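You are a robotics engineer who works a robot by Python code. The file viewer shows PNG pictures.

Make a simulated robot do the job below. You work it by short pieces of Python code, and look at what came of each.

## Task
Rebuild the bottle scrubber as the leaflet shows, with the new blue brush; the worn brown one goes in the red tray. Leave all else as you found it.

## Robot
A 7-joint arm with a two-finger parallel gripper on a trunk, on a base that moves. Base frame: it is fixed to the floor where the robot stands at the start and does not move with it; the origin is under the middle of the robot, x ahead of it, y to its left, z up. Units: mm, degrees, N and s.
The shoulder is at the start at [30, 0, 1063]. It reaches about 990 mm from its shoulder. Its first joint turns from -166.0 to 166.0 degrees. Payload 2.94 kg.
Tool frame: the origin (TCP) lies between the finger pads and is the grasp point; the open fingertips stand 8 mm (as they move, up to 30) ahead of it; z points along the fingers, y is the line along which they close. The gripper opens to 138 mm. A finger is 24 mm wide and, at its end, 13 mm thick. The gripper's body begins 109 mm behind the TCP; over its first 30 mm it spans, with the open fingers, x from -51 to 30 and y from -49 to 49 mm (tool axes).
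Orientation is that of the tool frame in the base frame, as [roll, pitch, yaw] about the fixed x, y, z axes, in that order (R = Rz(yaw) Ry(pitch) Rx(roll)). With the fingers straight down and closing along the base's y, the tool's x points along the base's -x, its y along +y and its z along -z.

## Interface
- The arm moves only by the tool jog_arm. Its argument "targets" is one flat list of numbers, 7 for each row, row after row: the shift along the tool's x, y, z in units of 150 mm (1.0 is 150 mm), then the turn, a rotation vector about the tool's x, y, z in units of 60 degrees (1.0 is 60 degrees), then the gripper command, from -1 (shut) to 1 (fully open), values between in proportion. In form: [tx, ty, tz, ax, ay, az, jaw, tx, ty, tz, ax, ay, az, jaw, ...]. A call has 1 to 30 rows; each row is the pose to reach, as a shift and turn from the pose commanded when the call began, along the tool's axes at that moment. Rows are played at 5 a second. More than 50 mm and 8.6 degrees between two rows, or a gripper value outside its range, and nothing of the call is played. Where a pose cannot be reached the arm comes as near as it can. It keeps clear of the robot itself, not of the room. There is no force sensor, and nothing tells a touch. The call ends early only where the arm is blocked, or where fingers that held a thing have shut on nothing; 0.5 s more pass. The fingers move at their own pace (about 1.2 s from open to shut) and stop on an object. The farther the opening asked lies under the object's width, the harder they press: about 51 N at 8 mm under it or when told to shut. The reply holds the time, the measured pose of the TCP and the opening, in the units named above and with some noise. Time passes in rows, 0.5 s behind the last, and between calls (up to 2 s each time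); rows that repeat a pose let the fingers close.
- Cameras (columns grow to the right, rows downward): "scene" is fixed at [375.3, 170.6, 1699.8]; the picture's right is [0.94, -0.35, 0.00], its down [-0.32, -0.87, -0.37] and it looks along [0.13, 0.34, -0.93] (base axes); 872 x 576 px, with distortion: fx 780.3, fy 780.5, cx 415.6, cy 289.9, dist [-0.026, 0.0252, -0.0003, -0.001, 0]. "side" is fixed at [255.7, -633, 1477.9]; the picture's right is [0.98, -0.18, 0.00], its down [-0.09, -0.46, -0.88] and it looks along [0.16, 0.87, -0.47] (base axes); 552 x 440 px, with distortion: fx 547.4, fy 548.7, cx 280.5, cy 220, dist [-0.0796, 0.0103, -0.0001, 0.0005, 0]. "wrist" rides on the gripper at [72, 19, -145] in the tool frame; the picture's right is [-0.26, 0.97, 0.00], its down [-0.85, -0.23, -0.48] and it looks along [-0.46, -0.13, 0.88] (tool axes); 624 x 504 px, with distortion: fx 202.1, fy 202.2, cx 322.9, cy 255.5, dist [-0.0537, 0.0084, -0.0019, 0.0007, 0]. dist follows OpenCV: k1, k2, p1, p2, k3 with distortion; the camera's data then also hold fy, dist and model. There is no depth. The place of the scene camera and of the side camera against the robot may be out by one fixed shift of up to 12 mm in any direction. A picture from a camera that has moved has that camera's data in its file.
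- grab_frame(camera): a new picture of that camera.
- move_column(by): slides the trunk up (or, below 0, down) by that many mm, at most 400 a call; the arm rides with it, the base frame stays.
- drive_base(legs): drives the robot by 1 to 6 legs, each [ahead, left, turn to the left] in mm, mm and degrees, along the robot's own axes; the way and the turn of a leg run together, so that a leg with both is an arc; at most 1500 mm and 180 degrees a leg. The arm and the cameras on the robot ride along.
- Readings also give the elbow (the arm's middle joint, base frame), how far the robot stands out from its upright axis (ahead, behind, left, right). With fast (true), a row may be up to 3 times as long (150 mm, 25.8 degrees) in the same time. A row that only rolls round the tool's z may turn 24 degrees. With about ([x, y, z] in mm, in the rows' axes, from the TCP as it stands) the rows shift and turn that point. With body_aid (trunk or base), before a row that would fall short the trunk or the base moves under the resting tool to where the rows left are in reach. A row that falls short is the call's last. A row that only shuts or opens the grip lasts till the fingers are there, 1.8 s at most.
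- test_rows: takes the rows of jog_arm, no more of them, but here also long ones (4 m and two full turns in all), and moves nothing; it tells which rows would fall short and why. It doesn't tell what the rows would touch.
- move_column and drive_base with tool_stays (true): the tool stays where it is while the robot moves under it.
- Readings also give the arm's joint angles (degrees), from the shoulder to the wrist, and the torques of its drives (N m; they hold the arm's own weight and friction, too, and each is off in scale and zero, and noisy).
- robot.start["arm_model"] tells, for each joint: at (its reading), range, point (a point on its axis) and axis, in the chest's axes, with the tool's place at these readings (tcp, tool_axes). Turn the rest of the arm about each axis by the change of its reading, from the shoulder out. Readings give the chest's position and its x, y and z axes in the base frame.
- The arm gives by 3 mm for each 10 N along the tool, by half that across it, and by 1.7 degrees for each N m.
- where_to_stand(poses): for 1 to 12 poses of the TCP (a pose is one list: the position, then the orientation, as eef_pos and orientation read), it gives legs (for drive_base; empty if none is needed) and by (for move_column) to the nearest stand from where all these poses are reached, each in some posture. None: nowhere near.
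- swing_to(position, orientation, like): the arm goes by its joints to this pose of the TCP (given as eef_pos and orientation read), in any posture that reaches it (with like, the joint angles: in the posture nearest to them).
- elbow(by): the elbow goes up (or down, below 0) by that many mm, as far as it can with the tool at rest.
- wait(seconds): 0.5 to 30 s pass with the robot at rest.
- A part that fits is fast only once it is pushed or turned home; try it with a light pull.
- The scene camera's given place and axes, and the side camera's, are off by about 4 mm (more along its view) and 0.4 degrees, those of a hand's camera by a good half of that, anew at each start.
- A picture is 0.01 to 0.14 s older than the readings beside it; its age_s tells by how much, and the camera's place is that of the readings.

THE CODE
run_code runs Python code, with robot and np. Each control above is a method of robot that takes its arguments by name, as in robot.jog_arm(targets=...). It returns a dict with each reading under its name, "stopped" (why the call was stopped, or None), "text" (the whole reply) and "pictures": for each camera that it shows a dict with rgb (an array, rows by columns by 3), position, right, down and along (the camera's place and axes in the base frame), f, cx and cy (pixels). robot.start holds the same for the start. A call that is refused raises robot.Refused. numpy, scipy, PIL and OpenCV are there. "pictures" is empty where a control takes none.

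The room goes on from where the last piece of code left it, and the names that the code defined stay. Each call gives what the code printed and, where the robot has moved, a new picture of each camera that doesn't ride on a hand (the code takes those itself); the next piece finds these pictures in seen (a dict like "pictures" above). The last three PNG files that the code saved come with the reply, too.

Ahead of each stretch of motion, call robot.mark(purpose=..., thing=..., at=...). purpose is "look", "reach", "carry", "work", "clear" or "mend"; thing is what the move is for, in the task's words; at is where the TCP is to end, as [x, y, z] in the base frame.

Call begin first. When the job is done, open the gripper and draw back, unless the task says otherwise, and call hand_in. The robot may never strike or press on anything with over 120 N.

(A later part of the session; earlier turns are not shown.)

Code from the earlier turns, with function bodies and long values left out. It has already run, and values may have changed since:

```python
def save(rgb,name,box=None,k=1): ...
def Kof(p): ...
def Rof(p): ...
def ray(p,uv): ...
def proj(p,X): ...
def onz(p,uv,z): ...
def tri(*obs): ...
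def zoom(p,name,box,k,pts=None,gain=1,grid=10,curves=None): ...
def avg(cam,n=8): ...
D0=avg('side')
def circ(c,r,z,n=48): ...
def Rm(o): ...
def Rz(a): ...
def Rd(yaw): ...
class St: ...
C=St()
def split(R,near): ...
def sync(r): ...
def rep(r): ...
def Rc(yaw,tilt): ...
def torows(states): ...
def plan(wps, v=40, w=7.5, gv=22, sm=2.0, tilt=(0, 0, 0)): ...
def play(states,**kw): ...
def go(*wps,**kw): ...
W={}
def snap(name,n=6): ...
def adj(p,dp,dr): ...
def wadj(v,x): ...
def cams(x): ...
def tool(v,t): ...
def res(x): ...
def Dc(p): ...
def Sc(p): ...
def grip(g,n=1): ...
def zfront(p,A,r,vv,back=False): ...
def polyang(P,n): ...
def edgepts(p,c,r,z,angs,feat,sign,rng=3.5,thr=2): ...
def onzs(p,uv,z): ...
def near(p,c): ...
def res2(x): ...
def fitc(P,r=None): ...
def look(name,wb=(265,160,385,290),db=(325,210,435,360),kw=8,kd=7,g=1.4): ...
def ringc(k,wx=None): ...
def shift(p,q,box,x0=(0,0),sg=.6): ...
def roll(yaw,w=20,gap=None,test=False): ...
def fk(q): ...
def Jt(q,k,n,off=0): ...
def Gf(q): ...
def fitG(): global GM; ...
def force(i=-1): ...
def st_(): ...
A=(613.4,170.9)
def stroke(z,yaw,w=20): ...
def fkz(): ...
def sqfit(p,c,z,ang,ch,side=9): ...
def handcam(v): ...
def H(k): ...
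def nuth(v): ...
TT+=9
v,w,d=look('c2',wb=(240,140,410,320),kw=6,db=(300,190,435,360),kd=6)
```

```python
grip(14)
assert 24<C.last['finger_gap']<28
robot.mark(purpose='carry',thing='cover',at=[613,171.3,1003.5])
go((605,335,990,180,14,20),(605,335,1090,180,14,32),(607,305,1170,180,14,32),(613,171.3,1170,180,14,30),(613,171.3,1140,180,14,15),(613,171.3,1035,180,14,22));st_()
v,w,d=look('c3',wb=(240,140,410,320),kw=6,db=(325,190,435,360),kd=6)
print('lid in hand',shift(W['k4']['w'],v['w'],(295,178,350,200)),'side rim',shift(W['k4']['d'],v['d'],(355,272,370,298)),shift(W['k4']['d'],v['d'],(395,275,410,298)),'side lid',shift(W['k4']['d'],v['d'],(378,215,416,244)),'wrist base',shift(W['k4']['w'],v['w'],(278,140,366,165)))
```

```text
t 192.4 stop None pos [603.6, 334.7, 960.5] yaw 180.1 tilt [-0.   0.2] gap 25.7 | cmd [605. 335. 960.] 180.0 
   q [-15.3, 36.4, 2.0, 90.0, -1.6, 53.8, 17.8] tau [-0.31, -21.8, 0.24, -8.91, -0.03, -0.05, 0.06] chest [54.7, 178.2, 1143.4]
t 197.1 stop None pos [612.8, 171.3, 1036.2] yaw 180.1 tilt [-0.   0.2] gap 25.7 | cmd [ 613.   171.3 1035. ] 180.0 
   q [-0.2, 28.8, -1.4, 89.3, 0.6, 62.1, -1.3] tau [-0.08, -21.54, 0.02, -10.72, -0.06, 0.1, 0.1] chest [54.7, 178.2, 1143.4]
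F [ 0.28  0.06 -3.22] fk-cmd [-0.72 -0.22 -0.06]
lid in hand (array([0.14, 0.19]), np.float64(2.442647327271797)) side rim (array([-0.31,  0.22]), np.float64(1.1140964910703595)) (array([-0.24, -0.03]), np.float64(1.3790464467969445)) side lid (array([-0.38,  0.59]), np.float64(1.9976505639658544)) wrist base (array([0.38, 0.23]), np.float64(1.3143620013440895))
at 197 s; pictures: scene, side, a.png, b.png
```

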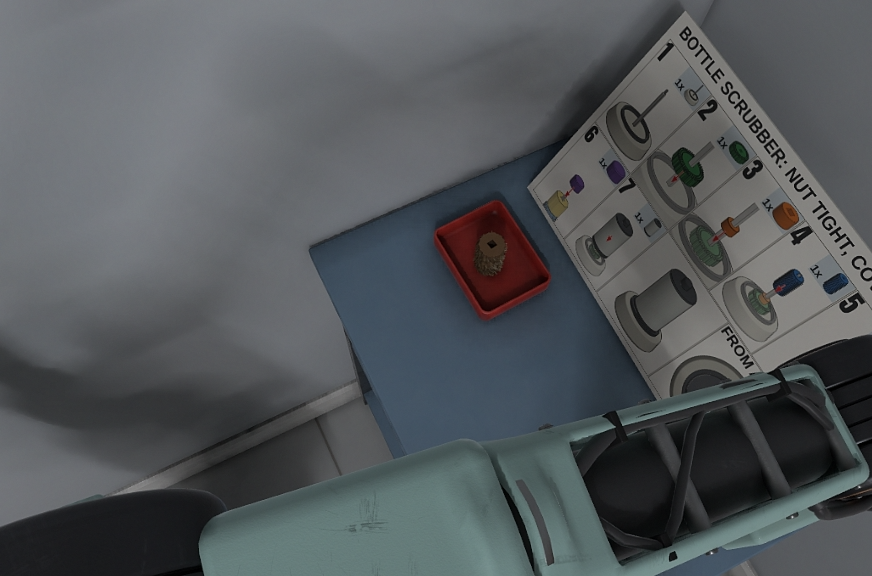

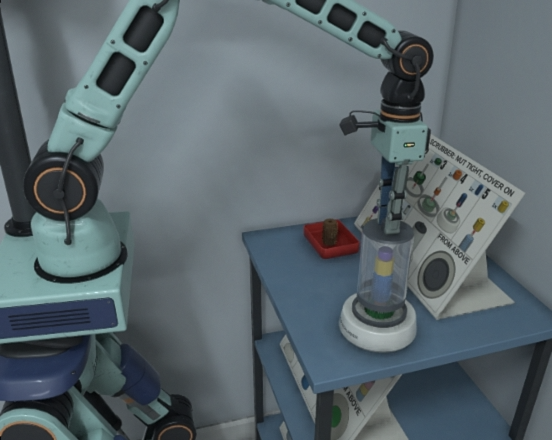

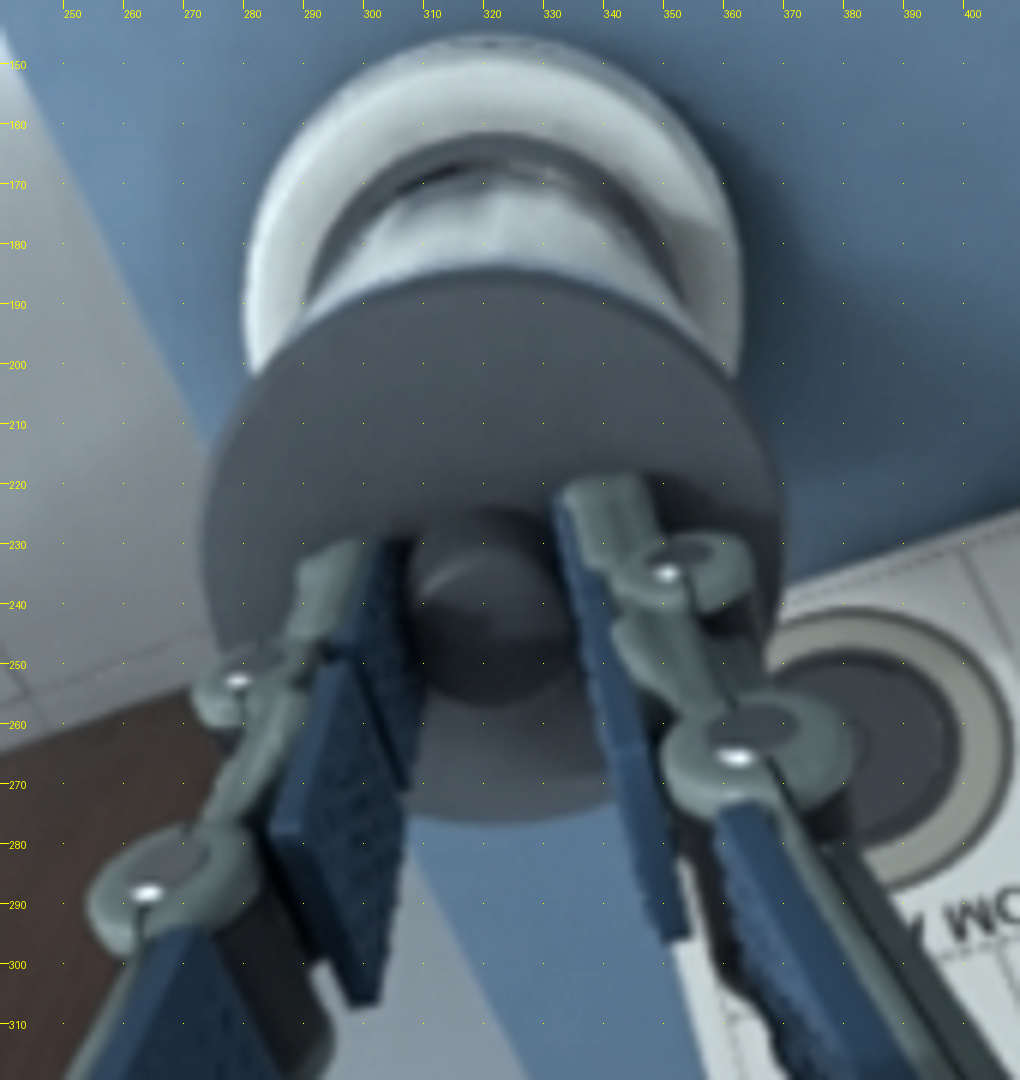

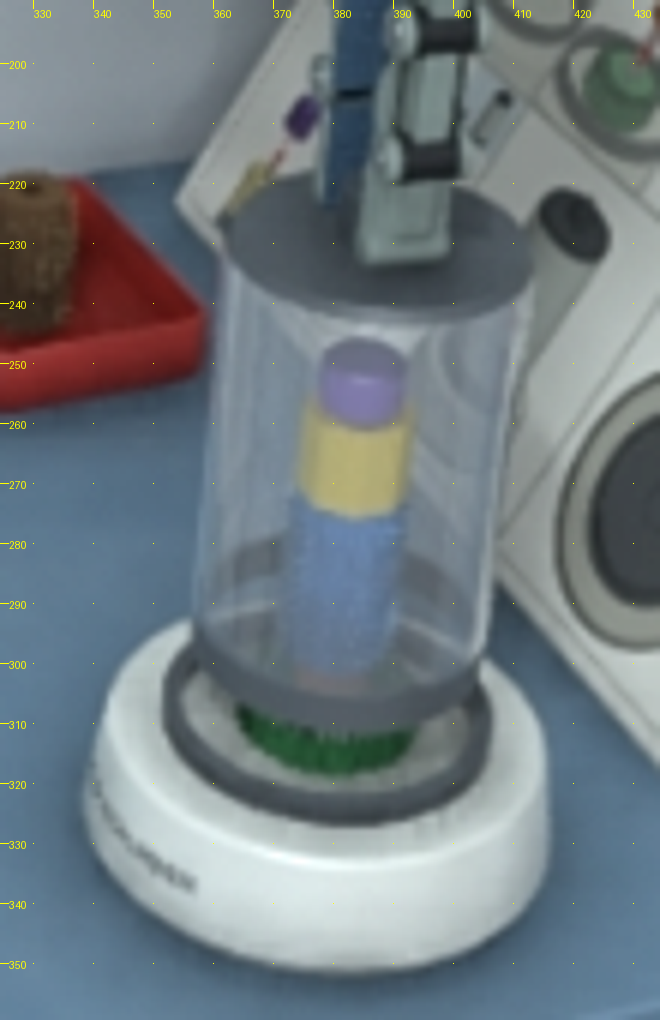

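```python
go((613.4,171.4,1018,180,14,8),(613.4,171.4,1002.5,180,14,4));st_()
v,w,d=look('c4',wb=(240,140,410,320),kw=6,db=(325,190,435,360),kd=6)
print('side lid',shift(W['k3']['d'],v['d'],(400,232,416,260)),shift(W['k3']['d'],v['d'],(358,232,376,260)),'wrist base',shift(W['k3']['w'],v['w'],(278,140,366,185)))
```

```text
t 198.9 stop None pos [613.3, 171.2, 1005.7] yaw 180.0 tilt [-0.1  0.2] gap 25.7 | cmd [ 613.4  171.4 1002.5] 180.0 
   q [-0.3, 31.0, -1.3, 91.1, 0.6, 58.1, -1.2] tau [-0.64, -17.54, 0.43, -8.37, 0.17, -0.24, 0.05] chest [54.2, 178.1, 1143.5]
F [-0.87 -0.79  5.11] fk-cmd [0.04 1.18 2.07]
side lid (array([ 0.3 , -0.07]), np.float64(2.7446685978313847)) (array([0.44, 0.11]), np.float64(2.033643301462083)) wrist base (array([ 0.11, -0.79]), np.float64(5.651582823465909))
at 199 s; pictures: scene, side, a.png, b.png
```

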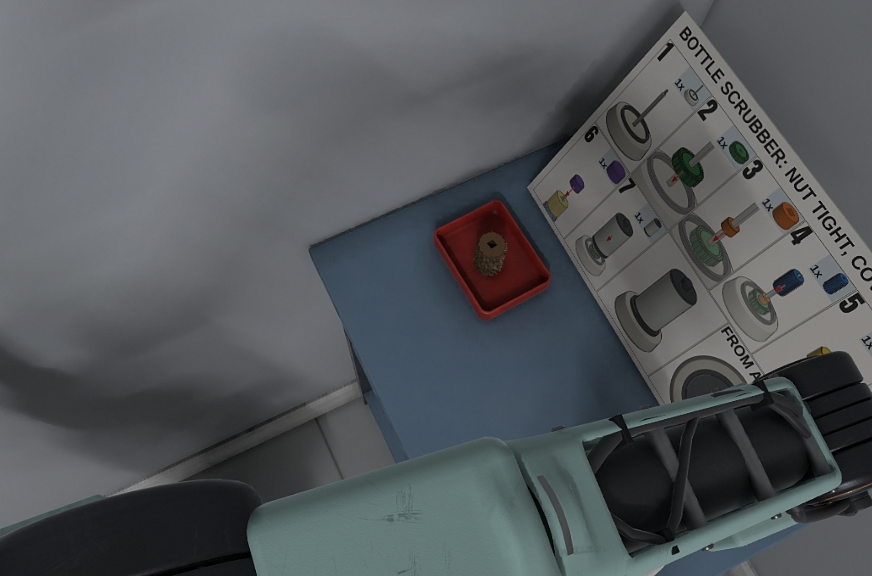

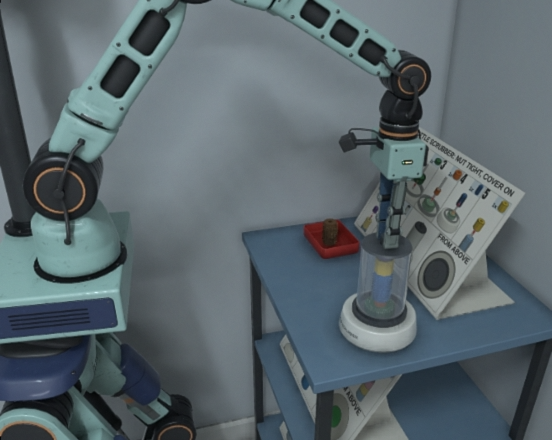

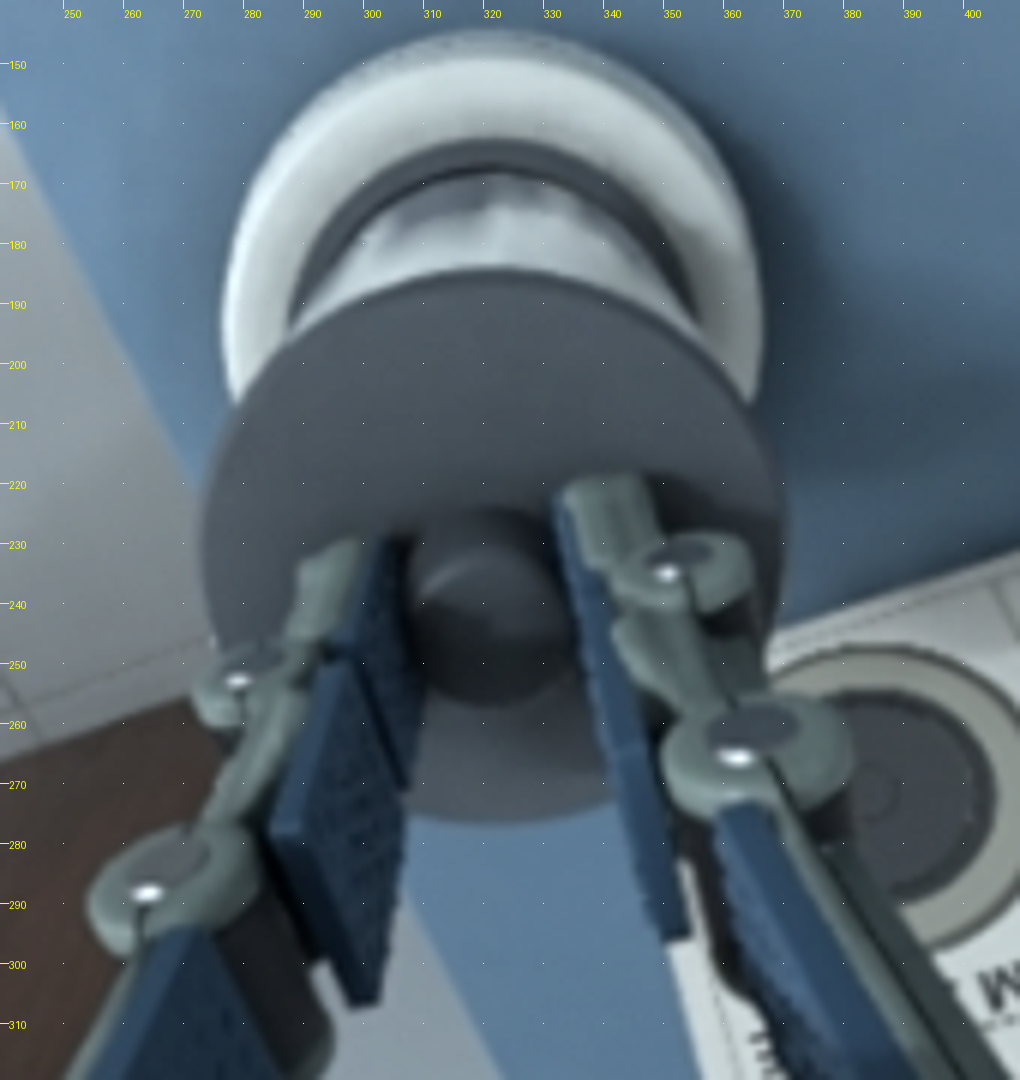

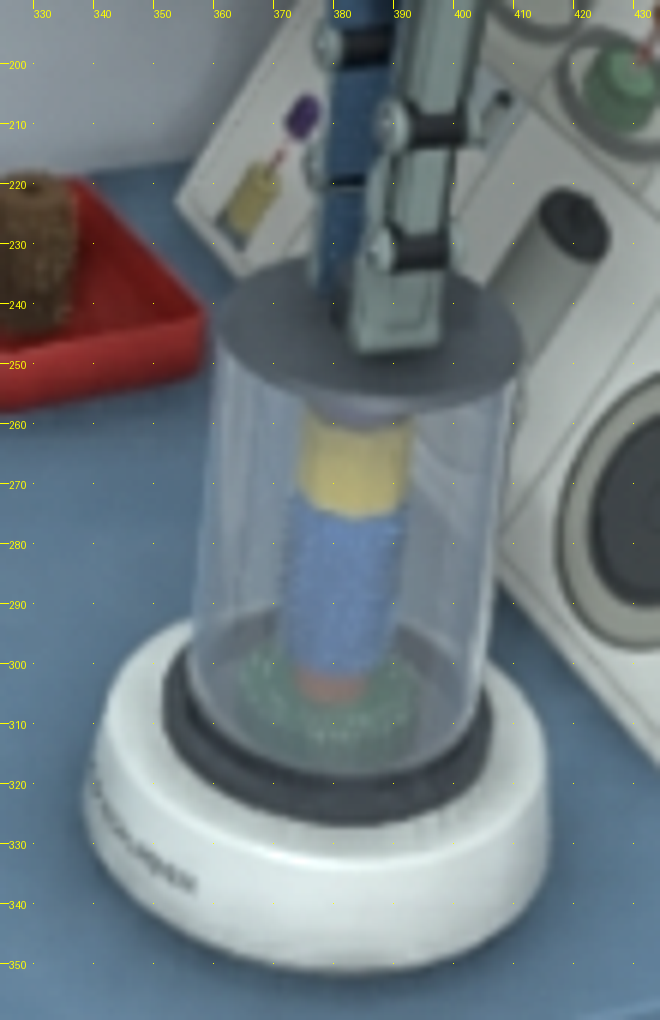

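```python
robot.mark(purpose='clear',thing='cover',at=[500,290,1120])
grip(48)
go((613.4,171.4,1050,180,70,22),(500,290,1120,180,138))
v=snap('end')
zoom(v['d'],'a.png',(270,190,450,370),6,gain=1.3);zoom(v['s'],'b.png',(420,180,740,576),3,gain=1.5,grid=0)
print('lid',shift(D0,v['d'],(358,228,414,258)),'base',shift(D0,v['d'],(335,328,420,355)),'tray',shift(D0,v['d'],(300,220,320,258)),'leaflet',shift(D0,v['d'],(420,180,500,290)))
```

```text
t 199.7 stop None pos [612.9, 171.5, 1004.6] yaw 180.0 tilt [-0.   0.1] gap 48.6 | cmd [ 613.4  171.4 1002.5] 180.0 
   q [-0.2, 31.1, -1.3, 91.3, 0.7, 57.7, -1.3] tau [-0.07, -19.22, 0.14, -7.97, 0.04, -0.06, 0.07] chest [54.4, 178.1, 1143.4]
t 202.0 stop None pos [500.9, 290.6, 1120.3] yaw 180.0 tilt [0.1 0. ] gap 137.4 | cmd [ 500.  290. 1120.] 180.0 
   q [-12.1, 9.5, 3.2, 102.7, -0.5, 67.9, 15.3] tau [0.11, -14.57, 0.39, -10.03, 0.02, 0.08, 0.05] chest [54.8, 178.2, 1143.3]
lid (array([ 0.25, -0.17]), np.float64(3.5225070579983067)) base (array([0.  , 0.05]), np.float64(0.7669337493178864)) tray (array([-0.02, -0.08]), np.float64(3.2058880694253236)) leaflet (array([0., 0.]), np.float64(0.5521457143306516))
at 202 s; pictures: scene, side, a.png, b.png
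```

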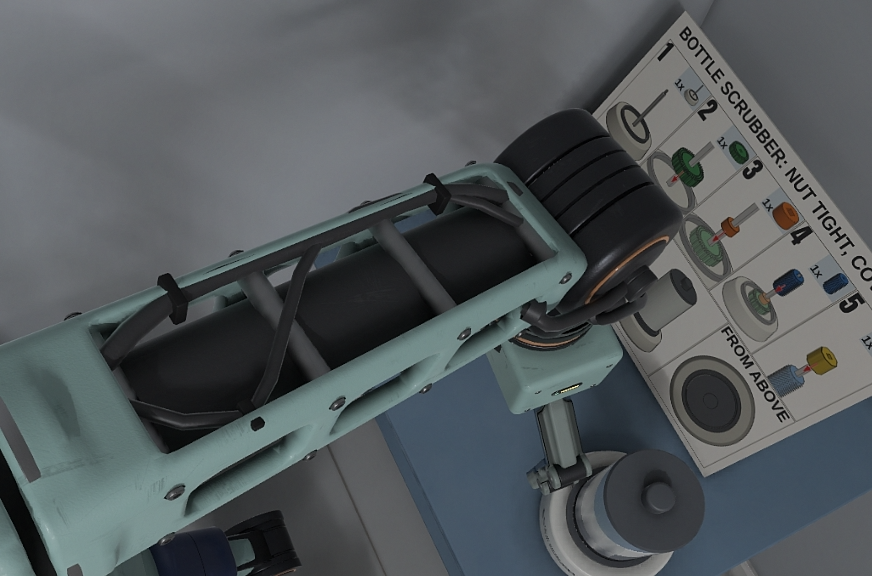

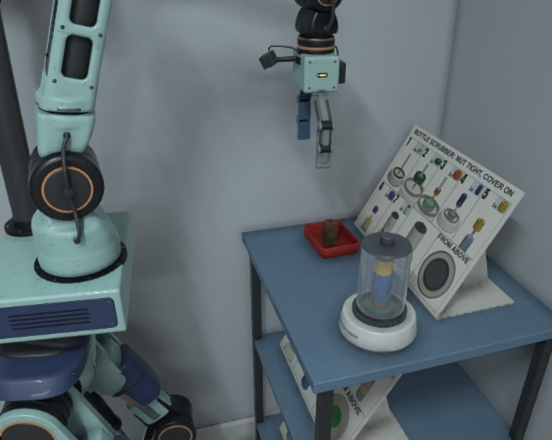

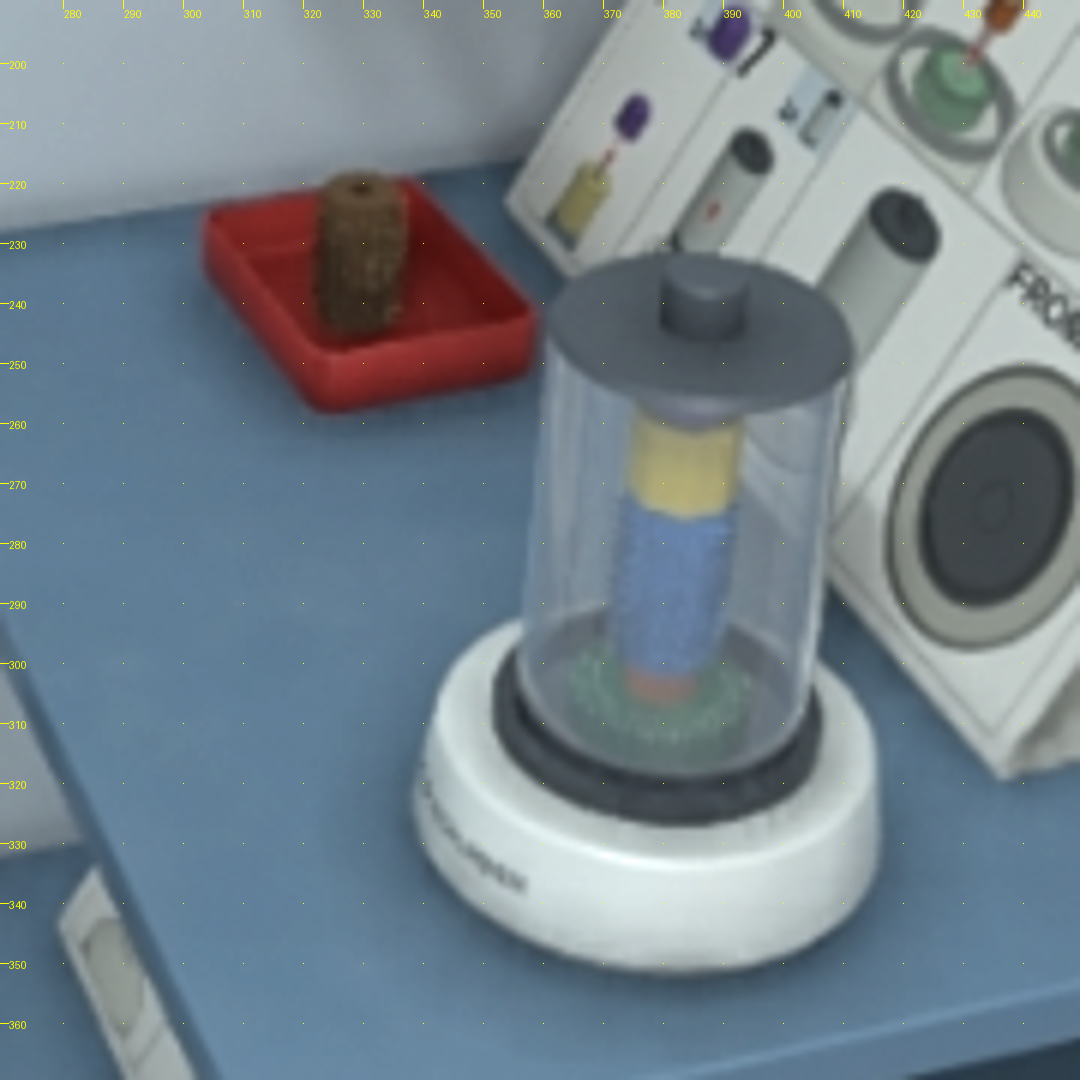

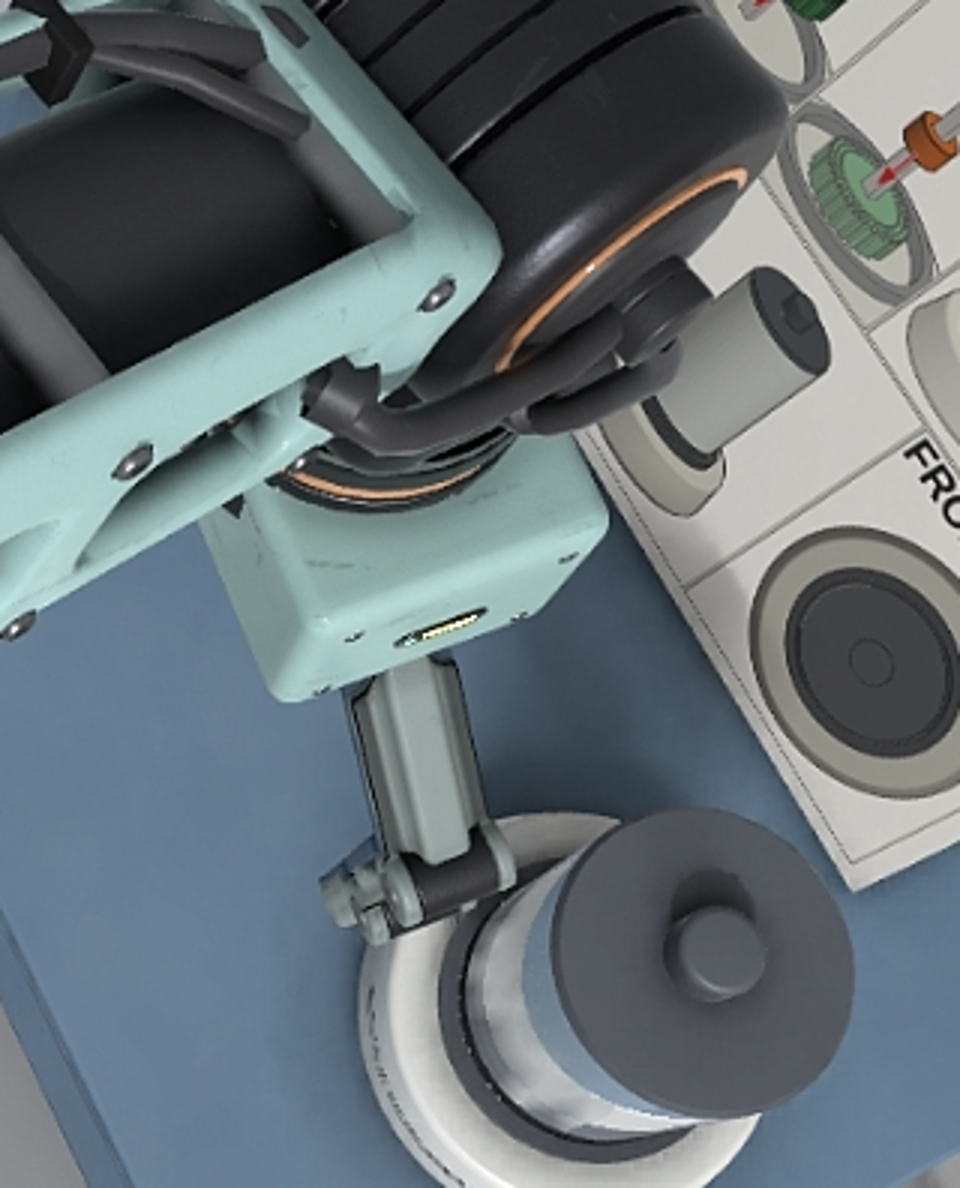

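Request:
hand_in()

```text
Handed in.
```

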